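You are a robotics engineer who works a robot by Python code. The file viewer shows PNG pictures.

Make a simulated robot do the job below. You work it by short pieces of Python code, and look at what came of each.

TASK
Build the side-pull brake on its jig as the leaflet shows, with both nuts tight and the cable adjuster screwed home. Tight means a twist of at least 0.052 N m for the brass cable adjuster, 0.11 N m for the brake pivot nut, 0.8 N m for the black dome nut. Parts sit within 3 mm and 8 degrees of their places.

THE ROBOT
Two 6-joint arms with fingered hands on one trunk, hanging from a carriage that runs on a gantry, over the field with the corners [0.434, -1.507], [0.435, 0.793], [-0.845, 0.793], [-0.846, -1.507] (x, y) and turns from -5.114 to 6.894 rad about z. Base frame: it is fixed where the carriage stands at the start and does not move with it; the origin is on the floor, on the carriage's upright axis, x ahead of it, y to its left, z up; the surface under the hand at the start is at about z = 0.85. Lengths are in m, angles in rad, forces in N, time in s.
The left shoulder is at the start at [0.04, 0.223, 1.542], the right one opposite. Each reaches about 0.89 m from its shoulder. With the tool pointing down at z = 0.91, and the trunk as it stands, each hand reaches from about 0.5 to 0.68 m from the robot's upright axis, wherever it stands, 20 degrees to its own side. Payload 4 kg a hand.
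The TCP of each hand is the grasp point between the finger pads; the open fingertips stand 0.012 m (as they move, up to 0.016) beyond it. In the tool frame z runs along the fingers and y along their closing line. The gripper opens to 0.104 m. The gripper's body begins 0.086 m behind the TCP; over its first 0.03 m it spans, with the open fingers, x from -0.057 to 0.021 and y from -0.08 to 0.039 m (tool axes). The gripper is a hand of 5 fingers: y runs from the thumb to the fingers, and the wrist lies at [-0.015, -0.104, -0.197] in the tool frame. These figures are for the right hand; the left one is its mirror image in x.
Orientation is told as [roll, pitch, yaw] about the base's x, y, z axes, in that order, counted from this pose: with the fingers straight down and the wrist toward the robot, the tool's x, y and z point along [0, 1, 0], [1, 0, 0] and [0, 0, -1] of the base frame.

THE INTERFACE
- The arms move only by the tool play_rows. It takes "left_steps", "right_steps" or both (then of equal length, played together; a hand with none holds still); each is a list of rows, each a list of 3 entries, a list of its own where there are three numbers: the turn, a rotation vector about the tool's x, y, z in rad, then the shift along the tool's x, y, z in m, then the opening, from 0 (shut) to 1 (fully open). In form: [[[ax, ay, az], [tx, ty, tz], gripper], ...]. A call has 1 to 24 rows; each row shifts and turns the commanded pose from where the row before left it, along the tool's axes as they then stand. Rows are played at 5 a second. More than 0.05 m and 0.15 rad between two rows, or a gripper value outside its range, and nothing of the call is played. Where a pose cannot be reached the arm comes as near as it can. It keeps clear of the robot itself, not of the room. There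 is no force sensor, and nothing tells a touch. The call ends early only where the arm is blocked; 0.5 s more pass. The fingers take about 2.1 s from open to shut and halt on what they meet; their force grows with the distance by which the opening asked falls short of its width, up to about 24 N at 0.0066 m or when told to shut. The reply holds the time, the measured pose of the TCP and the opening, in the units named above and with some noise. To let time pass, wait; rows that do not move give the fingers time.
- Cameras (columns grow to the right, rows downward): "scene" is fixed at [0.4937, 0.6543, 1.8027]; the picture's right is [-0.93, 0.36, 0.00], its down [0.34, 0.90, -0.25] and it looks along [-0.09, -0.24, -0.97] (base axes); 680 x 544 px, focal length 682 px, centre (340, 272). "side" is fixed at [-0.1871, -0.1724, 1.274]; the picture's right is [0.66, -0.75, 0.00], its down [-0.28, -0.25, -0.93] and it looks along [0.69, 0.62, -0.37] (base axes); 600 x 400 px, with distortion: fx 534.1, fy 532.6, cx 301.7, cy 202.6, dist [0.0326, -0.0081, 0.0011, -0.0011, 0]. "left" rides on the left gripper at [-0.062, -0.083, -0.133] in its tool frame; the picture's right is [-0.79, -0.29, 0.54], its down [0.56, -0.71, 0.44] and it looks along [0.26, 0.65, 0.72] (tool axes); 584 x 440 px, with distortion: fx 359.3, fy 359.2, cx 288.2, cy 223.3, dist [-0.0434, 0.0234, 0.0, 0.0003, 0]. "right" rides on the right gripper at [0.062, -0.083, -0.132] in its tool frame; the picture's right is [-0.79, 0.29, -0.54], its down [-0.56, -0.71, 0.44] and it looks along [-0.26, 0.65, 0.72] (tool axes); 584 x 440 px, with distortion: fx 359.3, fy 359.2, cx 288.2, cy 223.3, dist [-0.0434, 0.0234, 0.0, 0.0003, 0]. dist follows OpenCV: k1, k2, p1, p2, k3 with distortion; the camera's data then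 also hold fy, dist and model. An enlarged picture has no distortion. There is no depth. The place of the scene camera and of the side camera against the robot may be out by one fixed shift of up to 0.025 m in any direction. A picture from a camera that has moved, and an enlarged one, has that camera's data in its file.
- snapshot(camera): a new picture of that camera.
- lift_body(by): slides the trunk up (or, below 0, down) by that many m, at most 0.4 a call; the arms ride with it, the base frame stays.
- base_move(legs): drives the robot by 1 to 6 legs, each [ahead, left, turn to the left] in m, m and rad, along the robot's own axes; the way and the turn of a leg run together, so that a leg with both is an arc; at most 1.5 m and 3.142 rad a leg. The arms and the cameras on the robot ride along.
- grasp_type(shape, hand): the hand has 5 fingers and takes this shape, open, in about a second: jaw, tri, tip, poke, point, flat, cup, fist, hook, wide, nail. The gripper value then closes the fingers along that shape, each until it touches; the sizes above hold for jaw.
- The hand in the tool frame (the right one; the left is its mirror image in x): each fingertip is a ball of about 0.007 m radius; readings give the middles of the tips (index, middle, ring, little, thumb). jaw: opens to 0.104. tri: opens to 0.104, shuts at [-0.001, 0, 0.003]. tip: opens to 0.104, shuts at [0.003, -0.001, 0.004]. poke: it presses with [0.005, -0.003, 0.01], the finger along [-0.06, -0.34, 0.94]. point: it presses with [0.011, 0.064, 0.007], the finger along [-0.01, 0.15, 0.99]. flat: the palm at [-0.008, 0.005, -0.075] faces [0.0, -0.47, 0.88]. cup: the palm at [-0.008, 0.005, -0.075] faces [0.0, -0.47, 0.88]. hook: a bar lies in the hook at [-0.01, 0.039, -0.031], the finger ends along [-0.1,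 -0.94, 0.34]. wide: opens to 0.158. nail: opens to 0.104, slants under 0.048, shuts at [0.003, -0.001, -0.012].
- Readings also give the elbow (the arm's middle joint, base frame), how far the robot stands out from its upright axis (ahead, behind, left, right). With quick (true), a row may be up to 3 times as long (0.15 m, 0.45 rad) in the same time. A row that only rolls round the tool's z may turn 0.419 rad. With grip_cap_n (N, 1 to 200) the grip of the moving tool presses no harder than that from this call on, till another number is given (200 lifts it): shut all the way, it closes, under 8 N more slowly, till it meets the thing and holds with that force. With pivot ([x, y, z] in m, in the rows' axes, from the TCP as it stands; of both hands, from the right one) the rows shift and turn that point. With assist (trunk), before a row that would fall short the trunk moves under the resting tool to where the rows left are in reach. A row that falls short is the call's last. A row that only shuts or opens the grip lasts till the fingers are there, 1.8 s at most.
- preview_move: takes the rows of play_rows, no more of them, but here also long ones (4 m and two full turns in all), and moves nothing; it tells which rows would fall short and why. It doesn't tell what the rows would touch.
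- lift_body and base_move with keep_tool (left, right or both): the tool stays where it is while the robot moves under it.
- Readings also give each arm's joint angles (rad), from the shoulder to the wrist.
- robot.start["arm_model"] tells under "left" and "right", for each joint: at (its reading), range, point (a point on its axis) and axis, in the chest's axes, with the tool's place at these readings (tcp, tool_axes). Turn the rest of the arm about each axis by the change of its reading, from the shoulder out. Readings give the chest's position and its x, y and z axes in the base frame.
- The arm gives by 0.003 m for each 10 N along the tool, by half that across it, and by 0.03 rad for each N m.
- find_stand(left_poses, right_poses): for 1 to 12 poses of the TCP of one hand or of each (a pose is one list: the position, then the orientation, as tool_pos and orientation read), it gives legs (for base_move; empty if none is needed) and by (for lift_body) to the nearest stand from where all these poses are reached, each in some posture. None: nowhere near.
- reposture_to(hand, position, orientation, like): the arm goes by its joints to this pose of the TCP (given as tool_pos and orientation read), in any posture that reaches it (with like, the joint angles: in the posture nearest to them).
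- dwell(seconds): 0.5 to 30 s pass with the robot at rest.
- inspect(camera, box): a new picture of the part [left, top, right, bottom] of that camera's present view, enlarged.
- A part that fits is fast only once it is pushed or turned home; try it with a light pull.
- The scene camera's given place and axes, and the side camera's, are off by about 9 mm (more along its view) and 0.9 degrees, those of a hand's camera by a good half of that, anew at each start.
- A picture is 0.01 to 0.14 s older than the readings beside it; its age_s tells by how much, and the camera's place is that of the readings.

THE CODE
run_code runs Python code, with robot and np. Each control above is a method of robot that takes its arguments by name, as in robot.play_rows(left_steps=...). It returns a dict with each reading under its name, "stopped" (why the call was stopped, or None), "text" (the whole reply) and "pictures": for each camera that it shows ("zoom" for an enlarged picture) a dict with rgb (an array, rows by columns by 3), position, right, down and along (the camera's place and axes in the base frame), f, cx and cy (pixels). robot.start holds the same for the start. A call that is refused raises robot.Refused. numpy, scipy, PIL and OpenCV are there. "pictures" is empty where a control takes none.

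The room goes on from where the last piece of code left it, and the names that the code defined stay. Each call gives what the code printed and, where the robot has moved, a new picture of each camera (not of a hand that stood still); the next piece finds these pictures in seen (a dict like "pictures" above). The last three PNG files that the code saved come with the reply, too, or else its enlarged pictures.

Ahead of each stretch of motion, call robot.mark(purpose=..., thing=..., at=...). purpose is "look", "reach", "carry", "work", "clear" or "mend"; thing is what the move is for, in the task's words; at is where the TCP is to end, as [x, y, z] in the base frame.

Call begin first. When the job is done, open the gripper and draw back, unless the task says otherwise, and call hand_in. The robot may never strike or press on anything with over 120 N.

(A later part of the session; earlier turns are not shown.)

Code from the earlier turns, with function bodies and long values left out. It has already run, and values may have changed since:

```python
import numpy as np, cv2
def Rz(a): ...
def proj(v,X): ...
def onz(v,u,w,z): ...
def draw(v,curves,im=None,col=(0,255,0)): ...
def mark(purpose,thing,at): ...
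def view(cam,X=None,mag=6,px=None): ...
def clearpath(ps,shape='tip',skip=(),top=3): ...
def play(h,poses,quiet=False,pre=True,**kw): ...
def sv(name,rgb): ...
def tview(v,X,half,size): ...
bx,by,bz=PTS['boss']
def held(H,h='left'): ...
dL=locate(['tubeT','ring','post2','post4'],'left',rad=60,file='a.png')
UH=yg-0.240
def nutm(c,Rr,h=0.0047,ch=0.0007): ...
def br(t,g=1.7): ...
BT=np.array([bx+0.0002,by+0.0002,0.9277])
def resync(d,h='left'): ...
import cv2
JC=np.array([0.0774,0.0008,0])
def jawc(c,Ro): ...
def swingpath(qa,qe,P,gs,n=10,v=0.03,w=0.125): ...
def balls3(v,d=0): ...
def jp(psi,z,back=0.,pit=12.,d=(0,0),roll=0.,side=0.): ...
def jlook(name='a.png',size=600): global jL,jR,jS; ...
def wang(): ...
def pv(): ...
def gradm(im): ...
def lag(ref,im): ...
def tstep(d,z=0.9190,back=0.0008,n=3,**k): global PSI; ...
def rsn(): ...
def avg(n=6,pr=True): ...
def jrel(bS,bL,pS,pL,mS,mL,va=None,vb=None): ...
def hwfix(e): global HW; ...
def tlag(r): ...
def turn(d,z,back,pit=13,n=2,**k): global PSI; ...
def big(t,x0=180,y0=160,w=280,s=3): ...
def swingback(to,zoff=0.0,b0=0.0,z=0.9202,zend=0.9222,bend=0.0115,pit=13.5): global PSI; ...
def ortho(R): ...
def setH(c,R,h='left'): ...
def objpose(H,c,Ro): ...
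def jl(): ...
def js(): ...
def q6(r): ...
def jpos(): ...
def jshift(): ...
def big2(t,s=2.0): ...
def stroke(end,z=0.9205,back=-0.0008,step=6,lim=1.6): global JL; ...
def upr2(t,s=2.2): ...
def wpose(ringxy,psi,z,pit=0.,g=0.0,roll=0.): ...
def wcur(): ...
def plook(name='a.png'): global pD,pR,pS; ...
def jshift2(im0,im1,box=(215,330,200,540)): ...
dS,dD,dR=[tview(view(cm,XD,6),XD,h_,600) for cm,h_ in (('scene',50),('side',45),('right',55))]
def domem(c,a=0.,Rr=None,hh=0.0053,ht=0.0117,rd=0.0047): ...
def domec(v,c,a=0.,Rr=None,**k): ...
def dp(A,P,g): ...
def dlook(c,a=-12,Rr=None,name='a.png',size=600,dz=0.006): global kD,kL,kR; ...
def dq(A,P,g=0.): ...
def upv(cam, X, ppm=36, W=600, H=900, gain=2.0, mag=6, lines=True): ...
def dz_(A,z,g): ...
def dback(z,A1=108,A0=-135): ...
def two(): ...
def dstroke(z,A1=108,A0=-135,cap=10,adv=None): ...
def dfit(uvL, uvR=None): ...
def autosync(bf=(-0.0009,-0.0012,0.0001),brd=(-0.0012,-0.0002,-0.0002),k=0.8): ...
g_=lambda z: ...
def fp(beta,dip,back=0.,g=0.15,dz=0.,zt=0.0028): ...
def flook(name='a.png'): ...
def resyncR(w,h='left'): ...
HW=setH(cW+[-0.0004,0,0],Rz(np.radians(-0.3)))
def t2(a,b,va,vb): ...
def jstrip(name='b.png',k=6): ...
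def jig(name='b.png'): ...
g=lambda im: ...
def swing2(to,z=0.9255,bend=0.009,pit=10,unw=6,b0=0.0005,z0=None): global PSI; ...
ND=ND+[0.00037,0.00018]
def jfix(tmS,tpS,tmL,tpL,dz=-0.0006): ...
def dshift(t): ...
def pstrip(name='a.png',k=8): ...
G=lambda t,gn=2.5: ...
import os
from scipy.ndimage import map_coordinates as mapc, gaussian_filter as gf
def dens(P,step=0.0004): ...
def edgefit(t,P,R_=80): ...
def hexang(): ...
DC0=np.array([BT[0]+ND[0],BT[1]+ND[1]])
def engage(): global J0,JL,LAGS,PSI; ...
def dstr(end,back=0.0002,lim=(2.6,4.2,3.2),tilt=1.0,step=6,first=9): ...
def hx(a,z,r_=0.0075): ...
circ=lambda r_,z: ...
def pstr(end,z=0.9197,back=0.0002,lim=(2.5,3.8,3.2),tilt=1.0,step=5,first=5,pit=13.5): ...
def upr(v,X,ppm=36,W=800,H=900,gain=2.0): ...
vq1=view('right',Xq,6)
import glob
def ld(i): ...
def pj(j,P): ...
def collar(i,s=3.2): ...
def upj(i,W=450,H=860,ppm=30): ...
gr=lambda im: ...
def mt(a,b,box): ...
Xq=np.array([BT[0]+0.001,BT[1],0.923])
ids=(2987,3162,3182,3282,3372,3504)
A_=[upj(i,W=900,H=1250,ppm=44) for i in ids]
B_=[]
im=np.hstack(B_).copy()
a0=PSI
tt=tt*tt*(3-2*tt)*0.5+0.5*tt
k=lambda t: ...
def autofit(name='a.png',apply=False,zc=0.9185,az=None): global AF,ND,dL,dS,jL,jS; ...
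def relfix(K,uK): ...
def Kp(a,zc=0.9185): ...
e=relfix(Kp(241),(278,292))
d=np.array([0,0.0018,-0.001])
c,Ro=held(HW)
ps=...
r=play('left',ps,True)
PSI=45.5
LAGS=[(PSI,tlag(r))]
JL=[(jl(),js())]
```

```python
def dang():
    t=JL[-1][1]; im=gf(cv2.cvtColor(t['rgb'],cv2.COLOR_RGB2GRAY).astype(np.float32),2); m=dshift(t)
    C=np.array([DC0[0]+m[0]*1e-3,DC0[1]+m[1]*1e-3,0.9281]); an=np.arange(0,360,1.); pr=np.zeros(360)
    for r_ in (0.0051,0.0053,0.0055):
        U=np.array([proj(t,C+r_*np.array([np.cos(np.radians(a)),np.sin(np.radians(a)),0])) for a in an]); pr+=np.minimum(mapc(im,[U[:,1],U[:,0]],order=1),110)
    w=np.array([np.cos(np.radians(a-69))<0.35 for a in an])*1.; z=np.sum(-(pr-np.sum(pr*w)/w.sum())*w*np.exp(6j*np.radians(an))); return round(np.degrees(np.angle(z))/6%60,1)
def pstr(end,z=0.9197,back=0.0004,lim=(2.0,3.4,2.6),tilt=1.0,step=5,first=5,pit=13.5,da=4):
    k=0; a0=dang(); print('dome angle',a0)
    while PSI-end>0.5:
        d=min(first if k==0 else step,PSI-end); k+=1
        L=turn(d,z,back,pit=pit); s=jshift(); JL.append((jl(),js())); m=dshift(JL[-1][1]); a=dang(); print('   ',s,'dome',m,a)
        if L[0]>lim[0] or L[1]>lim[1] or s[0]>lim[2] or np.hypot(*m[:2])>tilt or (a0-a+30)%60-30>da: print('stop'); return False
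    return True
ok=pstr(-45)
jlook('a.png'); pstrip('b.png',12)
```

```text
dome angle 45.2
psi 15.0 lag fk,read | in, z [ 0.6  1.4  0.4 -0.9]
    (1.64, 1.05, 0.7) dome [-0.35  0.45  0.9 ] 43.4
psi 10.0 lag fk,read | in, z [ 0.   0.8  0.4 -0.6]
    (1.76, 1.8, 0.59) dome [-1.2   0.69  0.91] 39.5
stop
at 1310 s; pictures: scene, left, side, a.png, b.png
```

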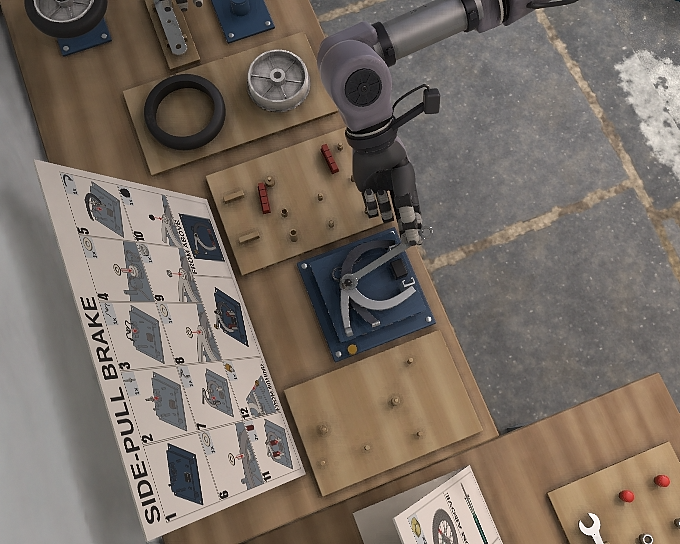

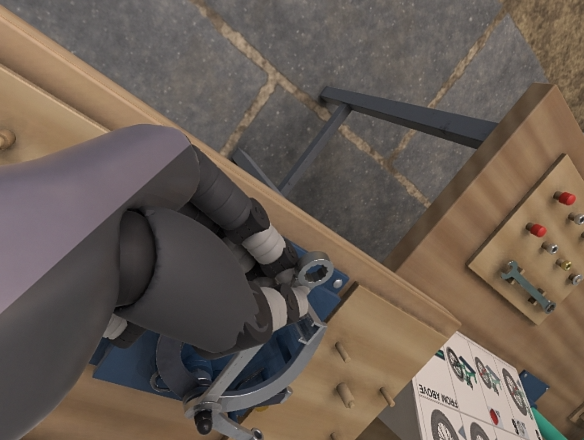

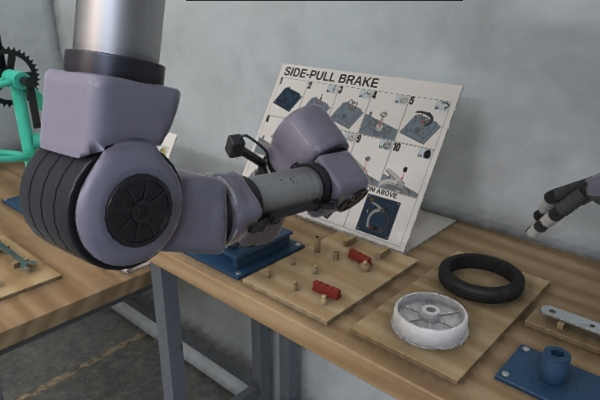

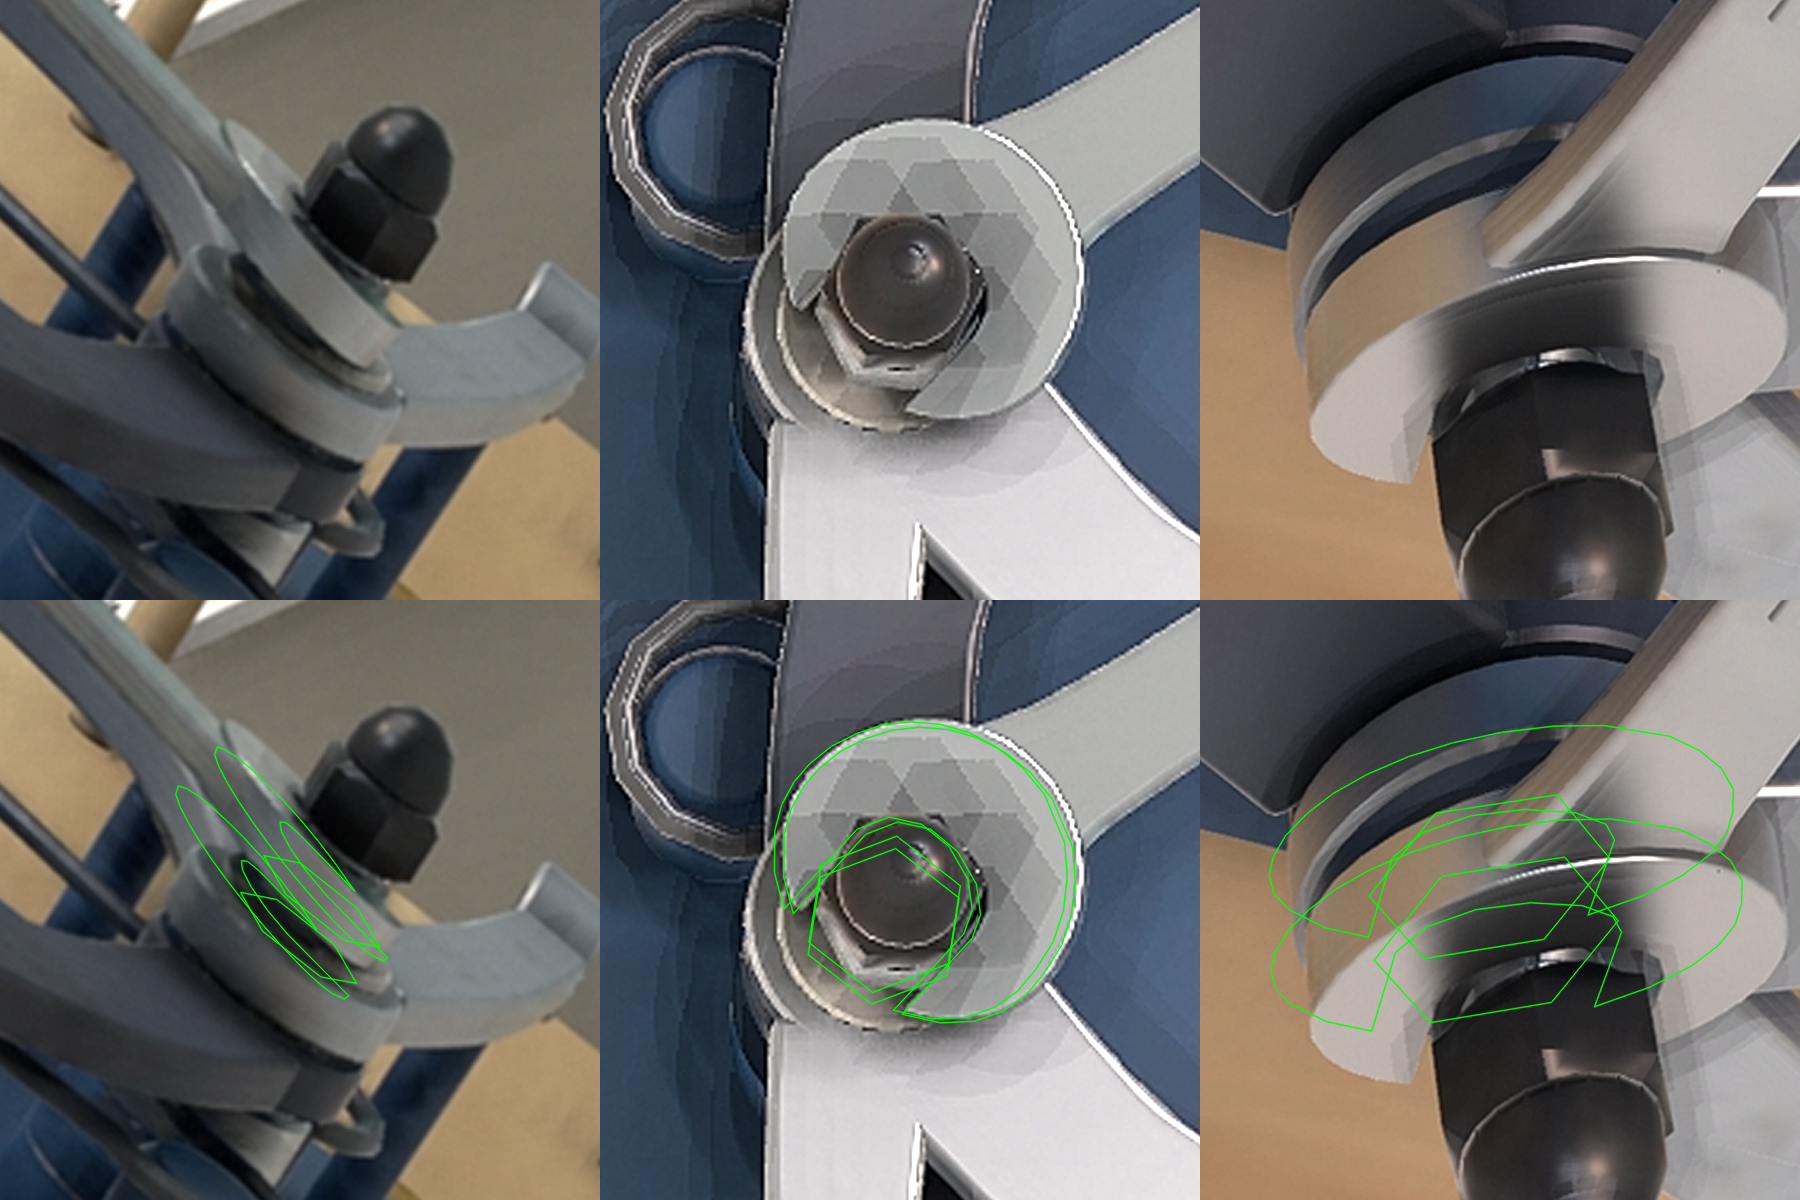

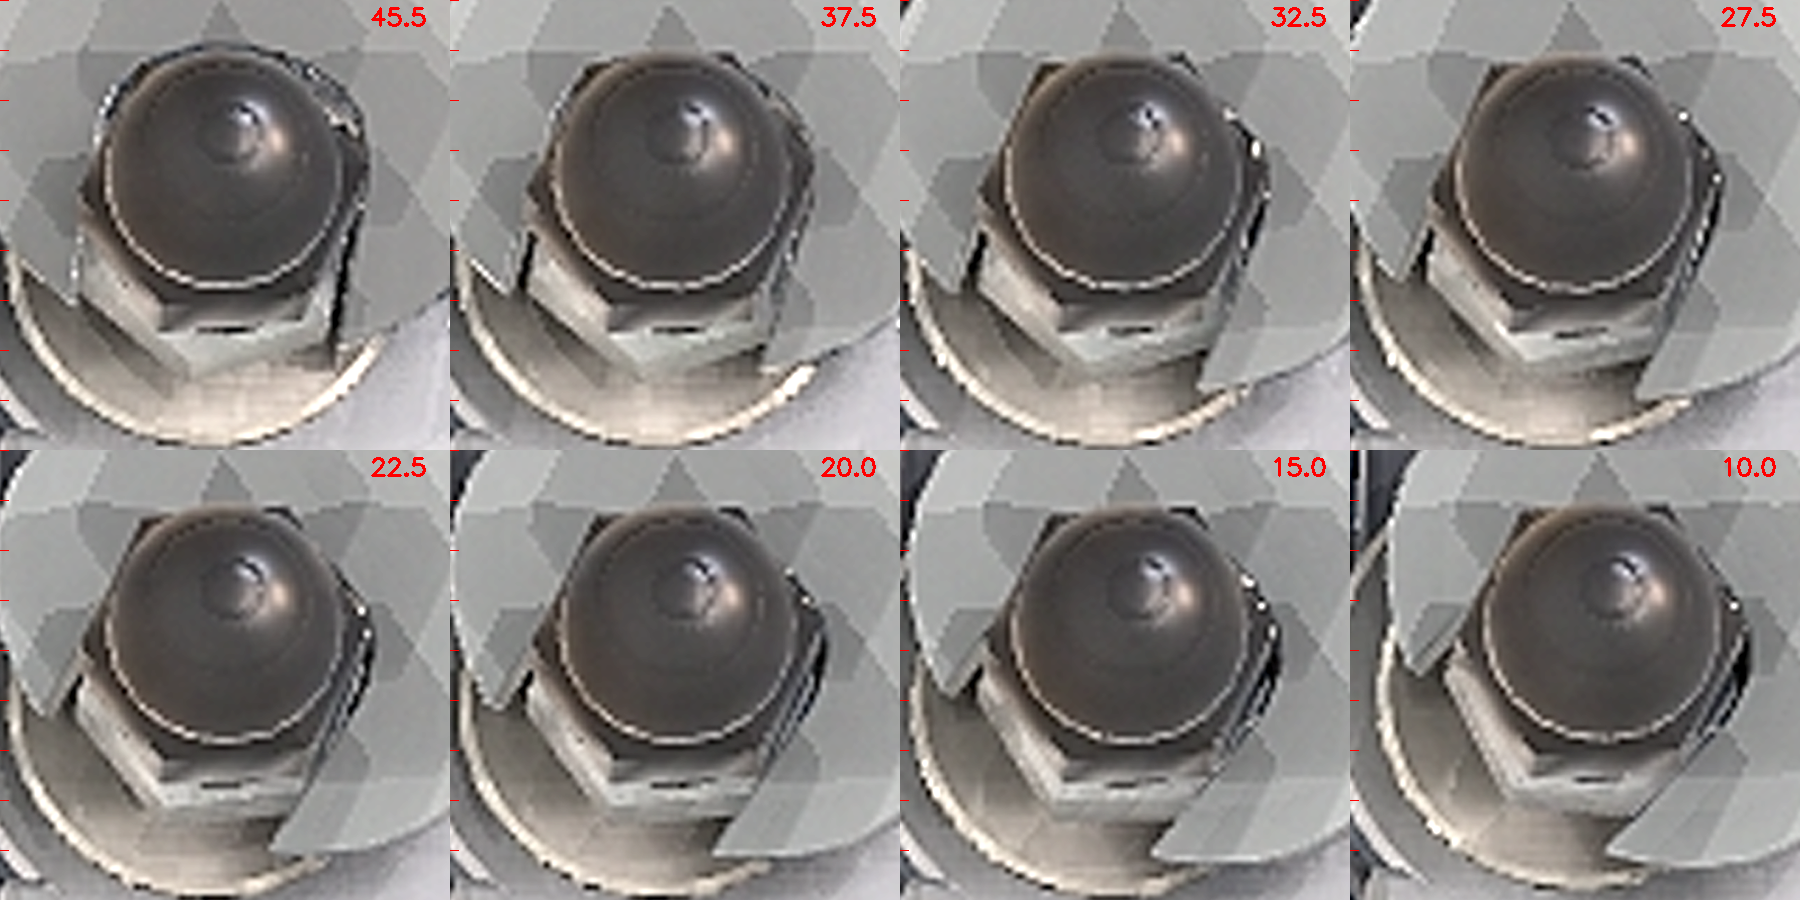

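```python
X=np.array([BT[0],BT[1],0.896])
vl4=view('left',X,5); vr4=view('right',np.array([0.38,by,0.905]),4); vs4=view('scene',np.array([0.37,by,0.9]),4)
sv('a.png',np.hstack([draw(G(tview(vl4,X,150,900)),[]),draw(G(tview(vr4,np.array([0.38,by,0.905]),200,900),2),[])]))
sv('b.png',cv2.resize(draw(br(vs4,1.5),[]),None,fx=1.6,fy=1.6))
j=robot.inspect(camera='right',box=[200,20,290,88])
for i in (0,):
    k_=max(int(os.path.basename(f).split('_')[0]) for f in glob.glob('pics/*_zoom.json'))
v_=view('right',Xq,6); sv('c.png',np.hstack([upr(vq1,np.array([BT[0],BT[1],0.917]),ppm=22,W=700,H=1000),upr(v_,np.array([BT[0],BT[1],0.917]),ppm=22,W=700,H=1000)]))
```

```text
at 1310 s; pictures: a.png, b.png, c.png
```

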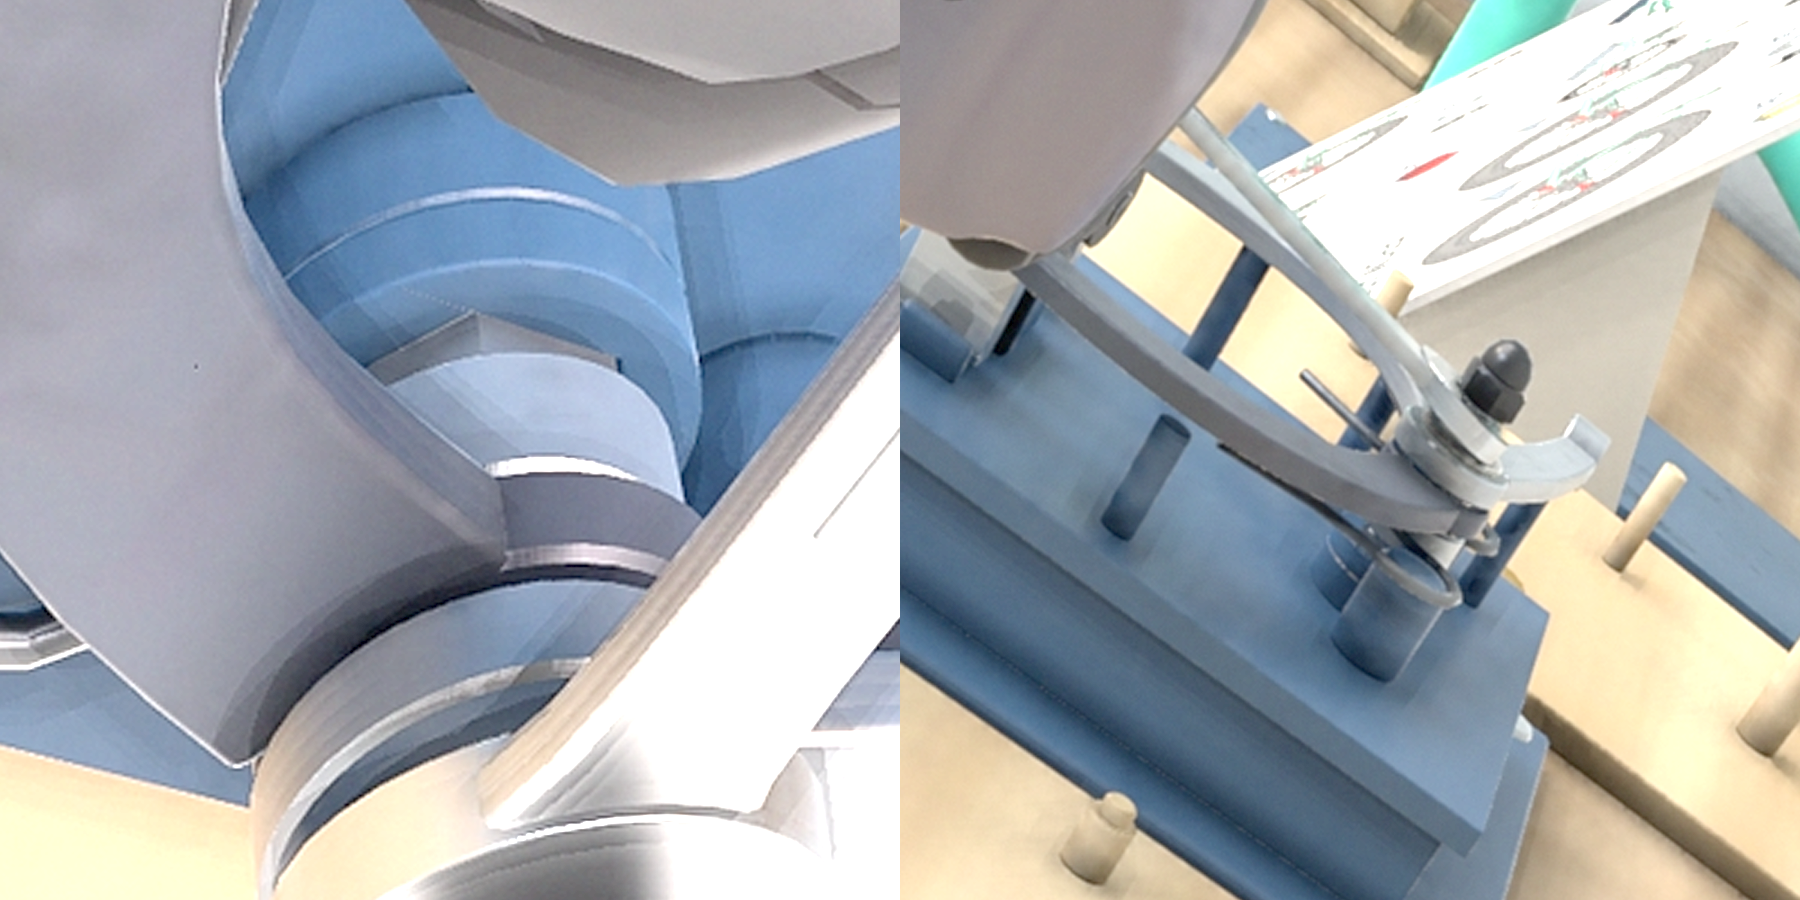

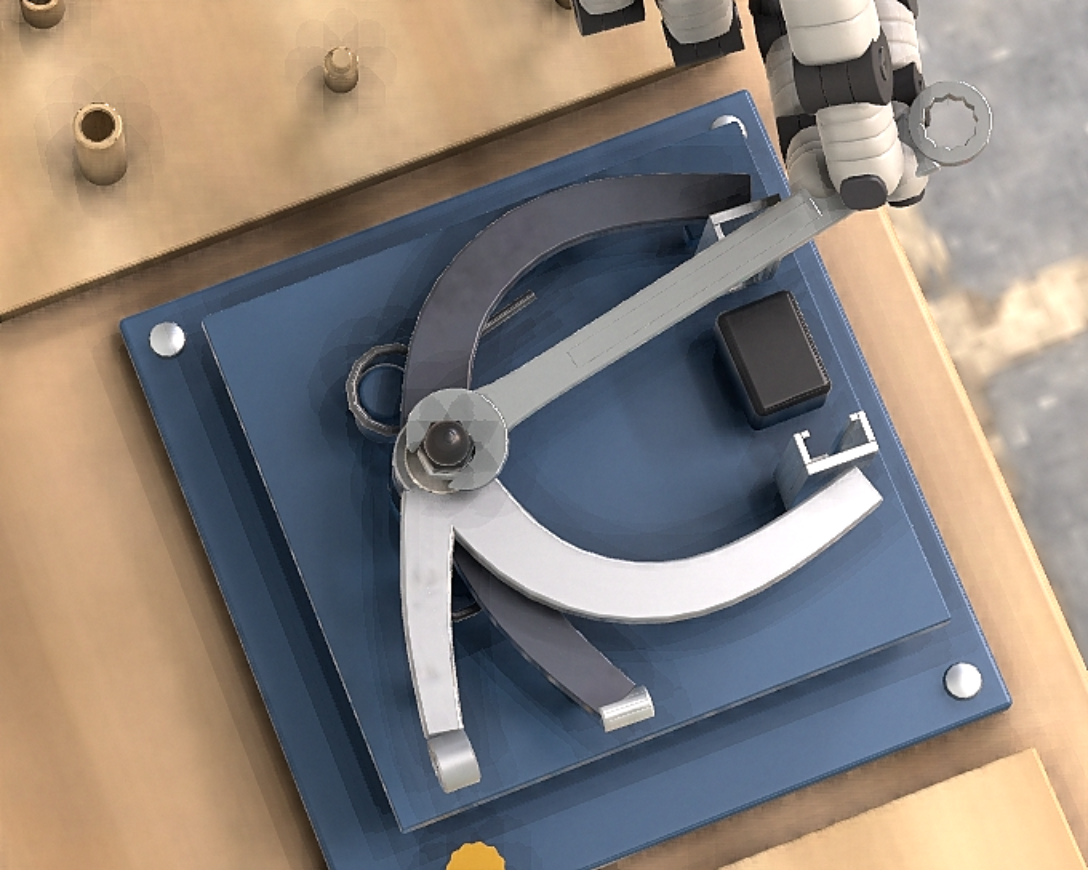

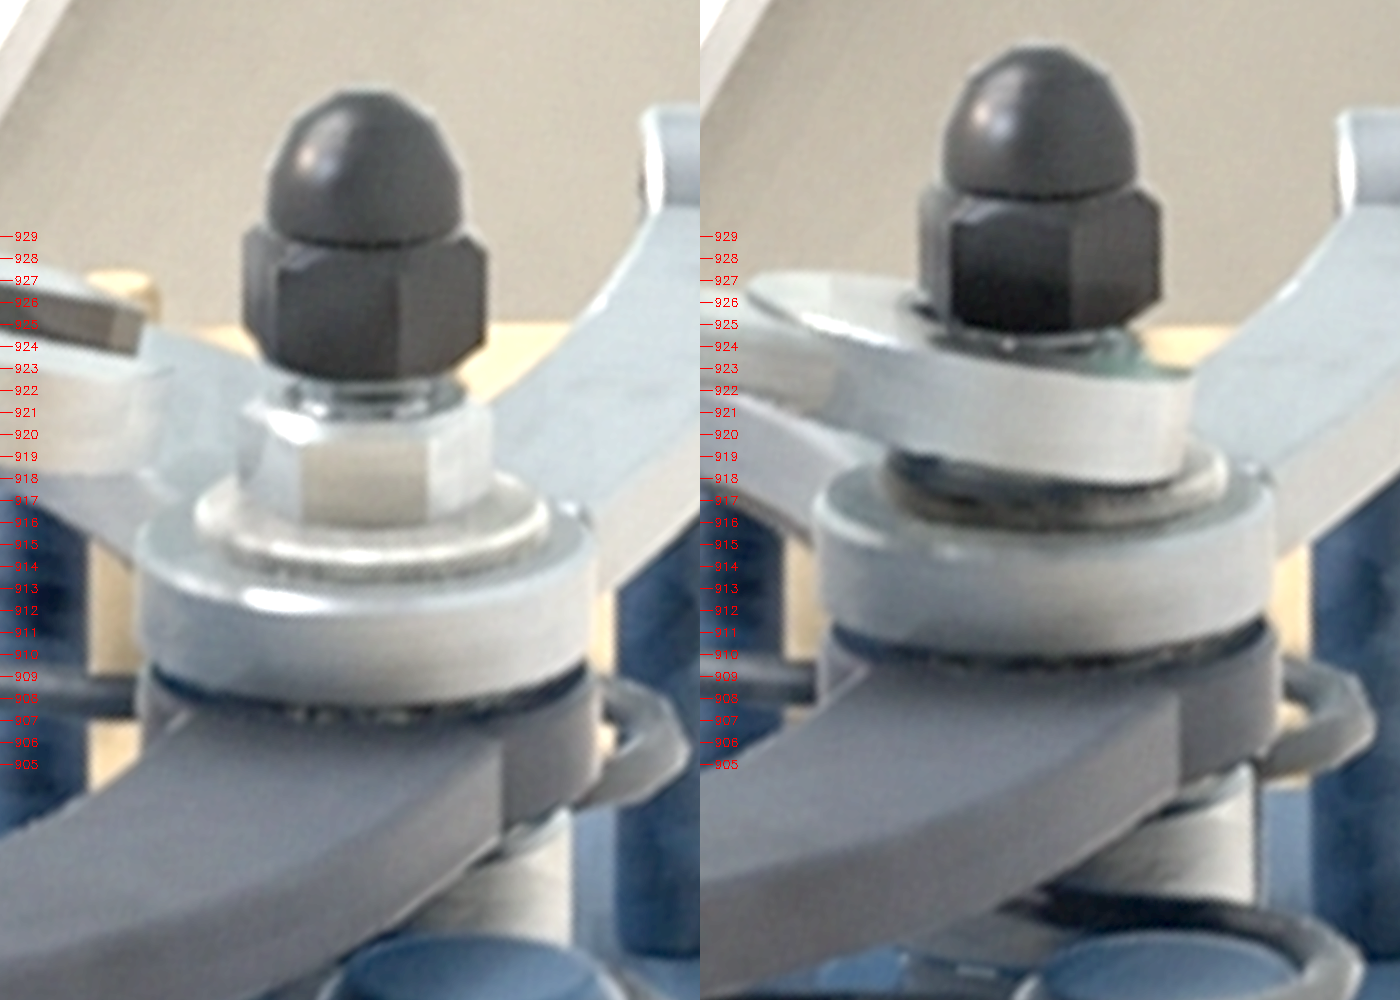

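```python
for d in (-2,-3,-3):
    L=turn(d,0.9197,0.0006,pit=13.5,n=1); s=jshift(); JL.append((jl(),js())); print('   ',s,'dome',dshift(JL[-1][1]),dang())
X=np.array([BT[0],BT[1],0.896]); vl5=view('left',X,5)
v_=view('right',np.array([BT[0],BT[1],0.912]),6); k_=max(int(os.path.basename(f).split('_')[0]) for f in glob.glob('pics/*_zoom.json'))
Xq=np.array([BT[0]+0.003,BT[1],0.914])
A_=[upj(i,W=1000,H=1250,ppm=28) for i in (2269,2987,3504,k_)]; B_=[]
for b in A_:
    h=mt(A_[0],b,(200,640,700,800)); print(h); B_.append(cv2.warpAffine(b,np.float32([[1,0,-h[0]],[0,1,-h[1]]]),(1000,1250))[:,400:860])
sv('a.png',np.hstack(B_)); sv('b.png',np.hstack([draw(G(tview(v,X,150,900)),[]) for v in (vl4,vl5)]))
```

```text
psi 12.0 lag fk,read | in, z [-1.1 -0.4  0.1 -0.1]
    (1.05, 0.94, 0.69) dome [-1.05  0.59  0.9 ] 41.3
psi 15.0 lag fk,read | in, z [-1.  -1.4  0.4 -0.2]
    (-0.35, 0.04, 0.85) dome [-0.23  0.14  0.91] 44.1
psi 18.0 lag fk,read | in, z [-0.9  0.3 -1.1 -0.4]
    (-0.04, 0.47, 0.84) dome [-0.21  0.08  0.93] 45.4
(0, 0, 1.0)
(-5, -7, 0.94)
(-31, -18, 0.89)
(71, -151, 0.48)
at 1312 s; pictures: scene, left, side, a.png, b.png
```

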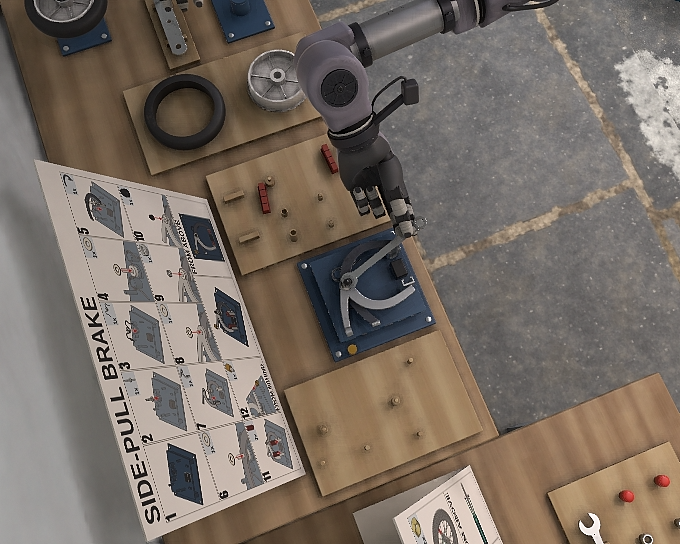

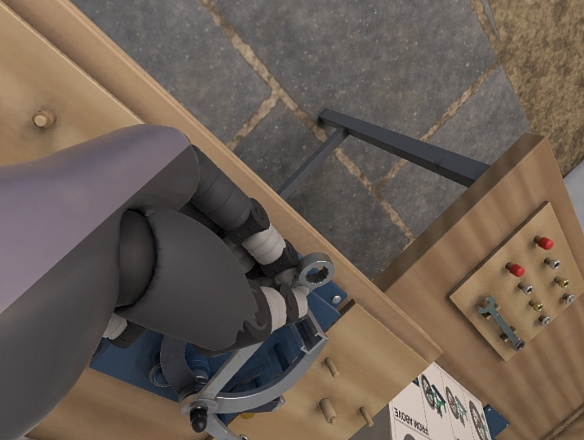

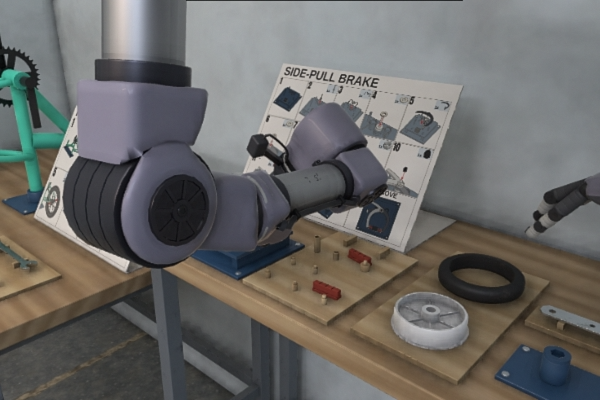

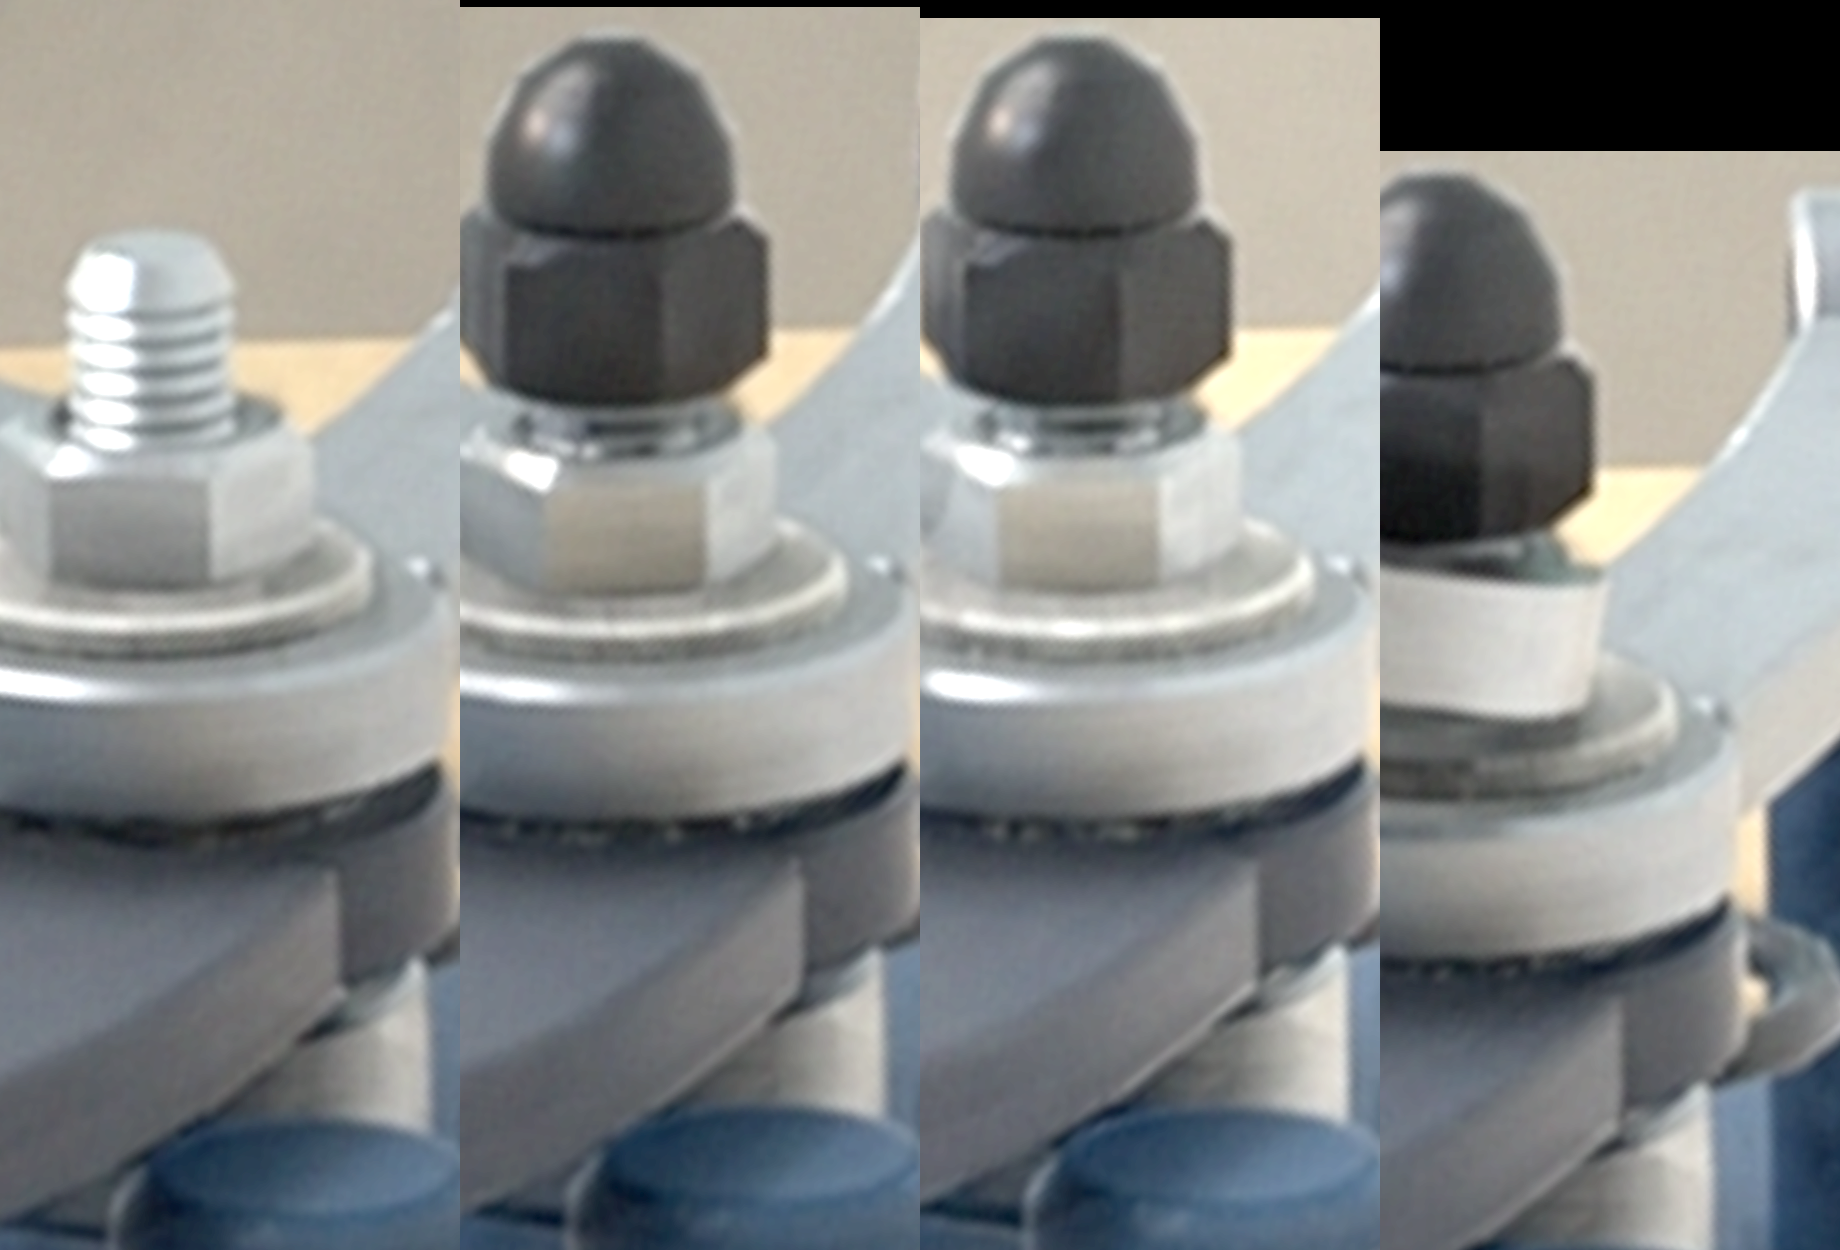

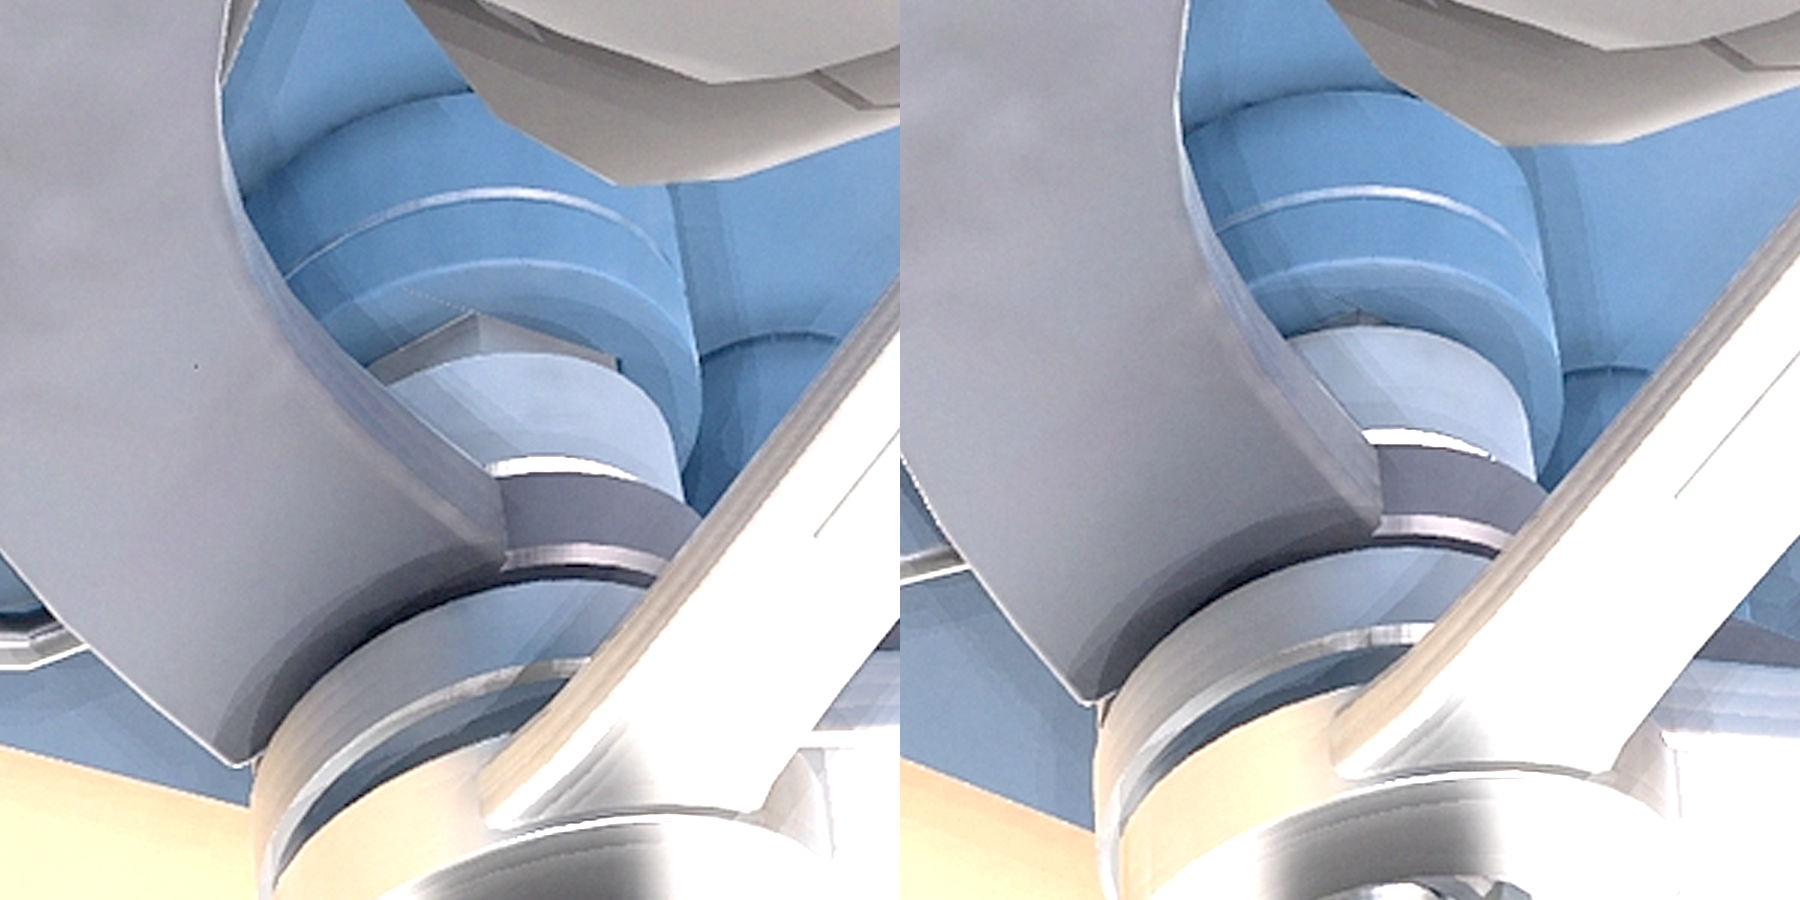

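```python
mark('work','black dome nut (tighten with the wrench)',jp(0,0.9255,pit=10)[0])
ps=[jp(a,z,back=b,pit=pt) for a,z,b,pt in ((22,0.9197,0.0008,13.5),(26,0.9198,0.001,13.5),(28.5,0.9205,0.001,13),(28.5,0.922,0.001,12),(28.5,0.9237,0.001,11),(28.5,0.9252,0.0005,10),(28.5,0.9254,0.0002,10),(28.5,0.9254,0.0002,10))]
r=play('left',ps,True); PSI=28.5; LAGS=[(PSI,tlag(r))]; J0=jl()['rgb']; JL=[(jl(),js())]; print(LAGS,dshift(JL[-1][1]),dang())
NUT={'z':0.9262,'a':45}; jlook('a.png')
```

```text
[(28.5, array([-1.7, -1.3,  1.2,  0.6]))] [-0.19  0.12  0.92] 43.1
at 1314 s; pictures: scene, left, side, a.png
```

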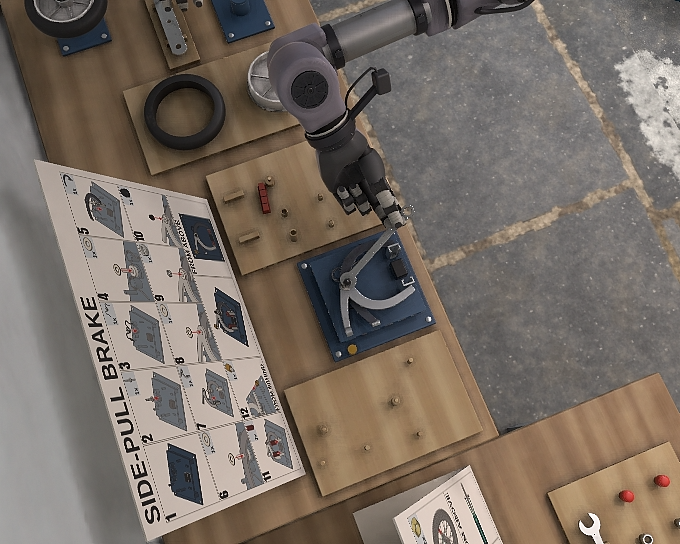

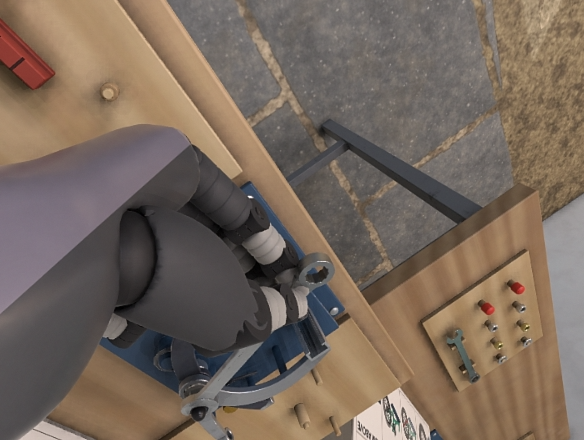

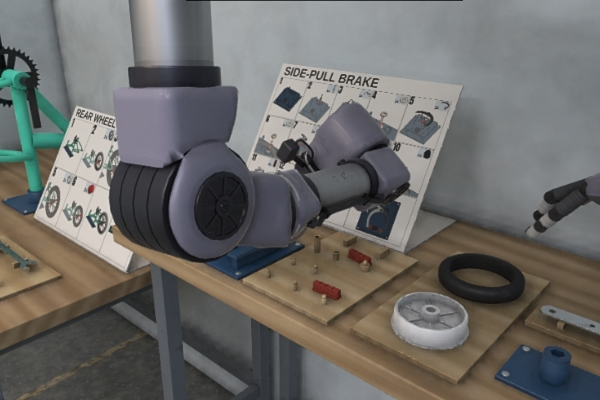

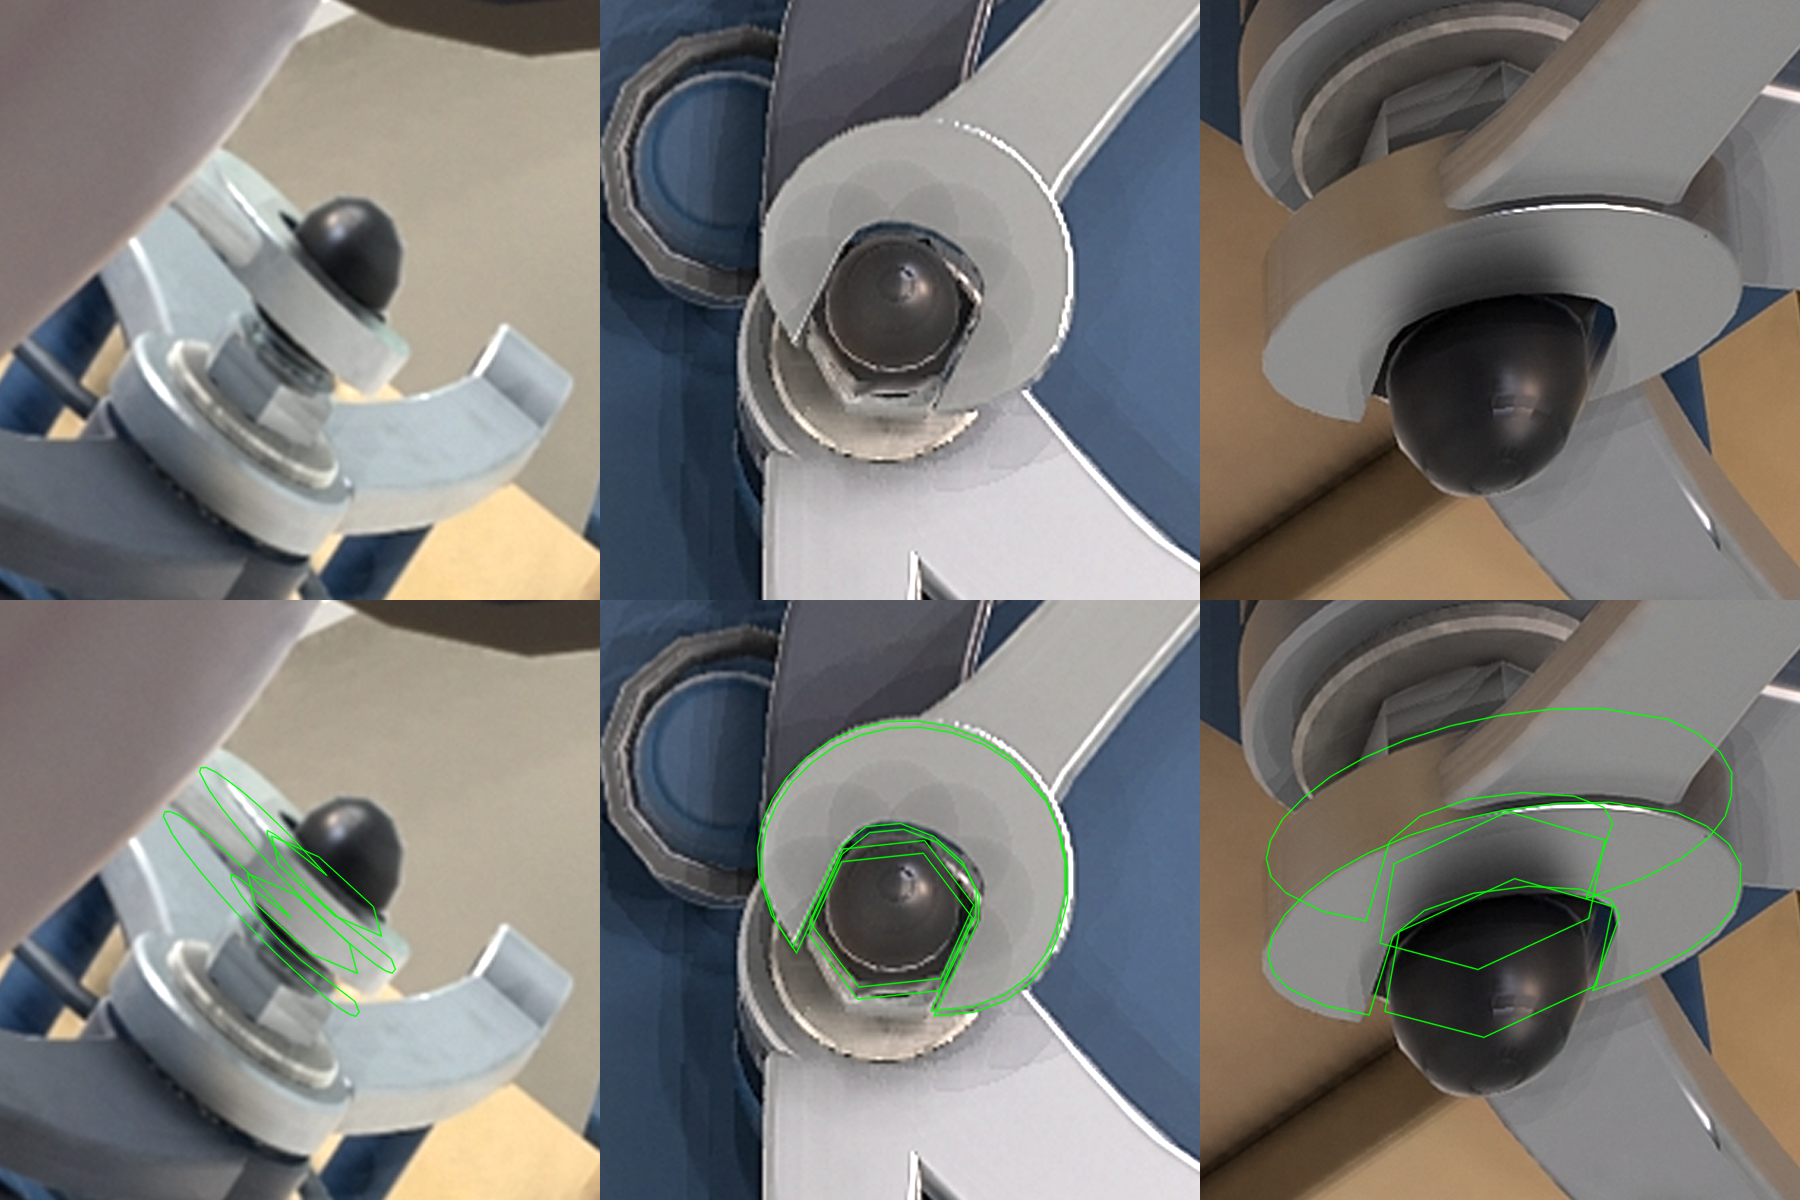

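```python
XC=np.array([BT[0]-0.005,BT[1]-0.002,0.895]); CO=[]
def cz(): 
    t=G(tview(view('left',XC,7),XC,130,600),3.0); im=draw(t,[hx(30,0.895)[3:6]])[100:400]; im=np.ascontiguousarray(im); cv2.putText(im,'psi %.0f dome %.0f'%(PSI,dang()),(5,20),0,0.6,(255,0,0),2); CO.append(im)
cz()
for d in (8,4,4,4,4,4,4,4,4):
    L=turn(d,0.9249,0.0002,pit=10); s=jshift(); JL.append((jl(),js())); m=dshift(JL[-1][1]); print('   ',s,'dome',m,dang()); cz()
    if L[0]>2.5 or s[0]>4.2 or np.hypot(*m[:2])>1.1: print('stop'); break
ims=CO+[np.zeros_like(CO[0])]*(-len(CO)%3); sv('a.png',np.vstack([np.hstack(ims[i:i+3]) for i in range(0,len(ims),3)])); pstrip('b.png',12)
```

```text
psi 20.5 lag fk,read | in, z [-0.9 -0.2  0.4 -0.9]
    (0.31, 0.39, 0.91) dome [0.01 0.27 0.91] 42.7
psi 16.5 lag fk,read | in, z [-0.3 -0.   0.7  0.3]
    (0.98, 0.2, 0.89) dome [-0.09  0.4   0.89] 42.5
psi 12.5 lag fk,read | in, z [ 0.4  2.  -0.  -0.2]
    (1.17, 0.12, 0.87) dome [-0.16  0.33  0.92] 32.4
psi 8.5 lag fk,read | in, z [ 0.7  1.5  0.2 -0.8]
    (1.02, 0.39, 0.86) dome [-0.21  0.31  0.92] 28.7
psi 4.5 lag fk,read | in, z [ 0.4  1.6  0.4 -0.4]
    (1.41, 0.51, 0.82) dome [-0.2   0.35  0.89] 22.3
psi 0.5 lag fk,read | in, z [ 1.3  1.6 -0.8 -1.5]
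    (2.11, 0.86, 0.79) dome [-0.28  0.38  0.87] 21.5
psi -3.5 lag fk,read | in, z [ 1.2  2.8 -0.  -0.2]
    (2.15, 0.35, 0.78) dome [-0.27  0.42  0.84] 19.1
psi -7.5 lag fk,read | in, z [ 1.2  1.9 -0.2 -0.6]
    (2.27, 0.35, 0.75) dome [-0.29  0.48  0.85] 18.6
psi -11.5 lag fk,read | in, z [ 0.3  2.2 -0.6 -0.5]
    (1.37, 0.16, 0.78) dome [-0.25  0.46  0.82] 15.3
at 1322 s; pictures: scene, left, side, a.png, b.png
```

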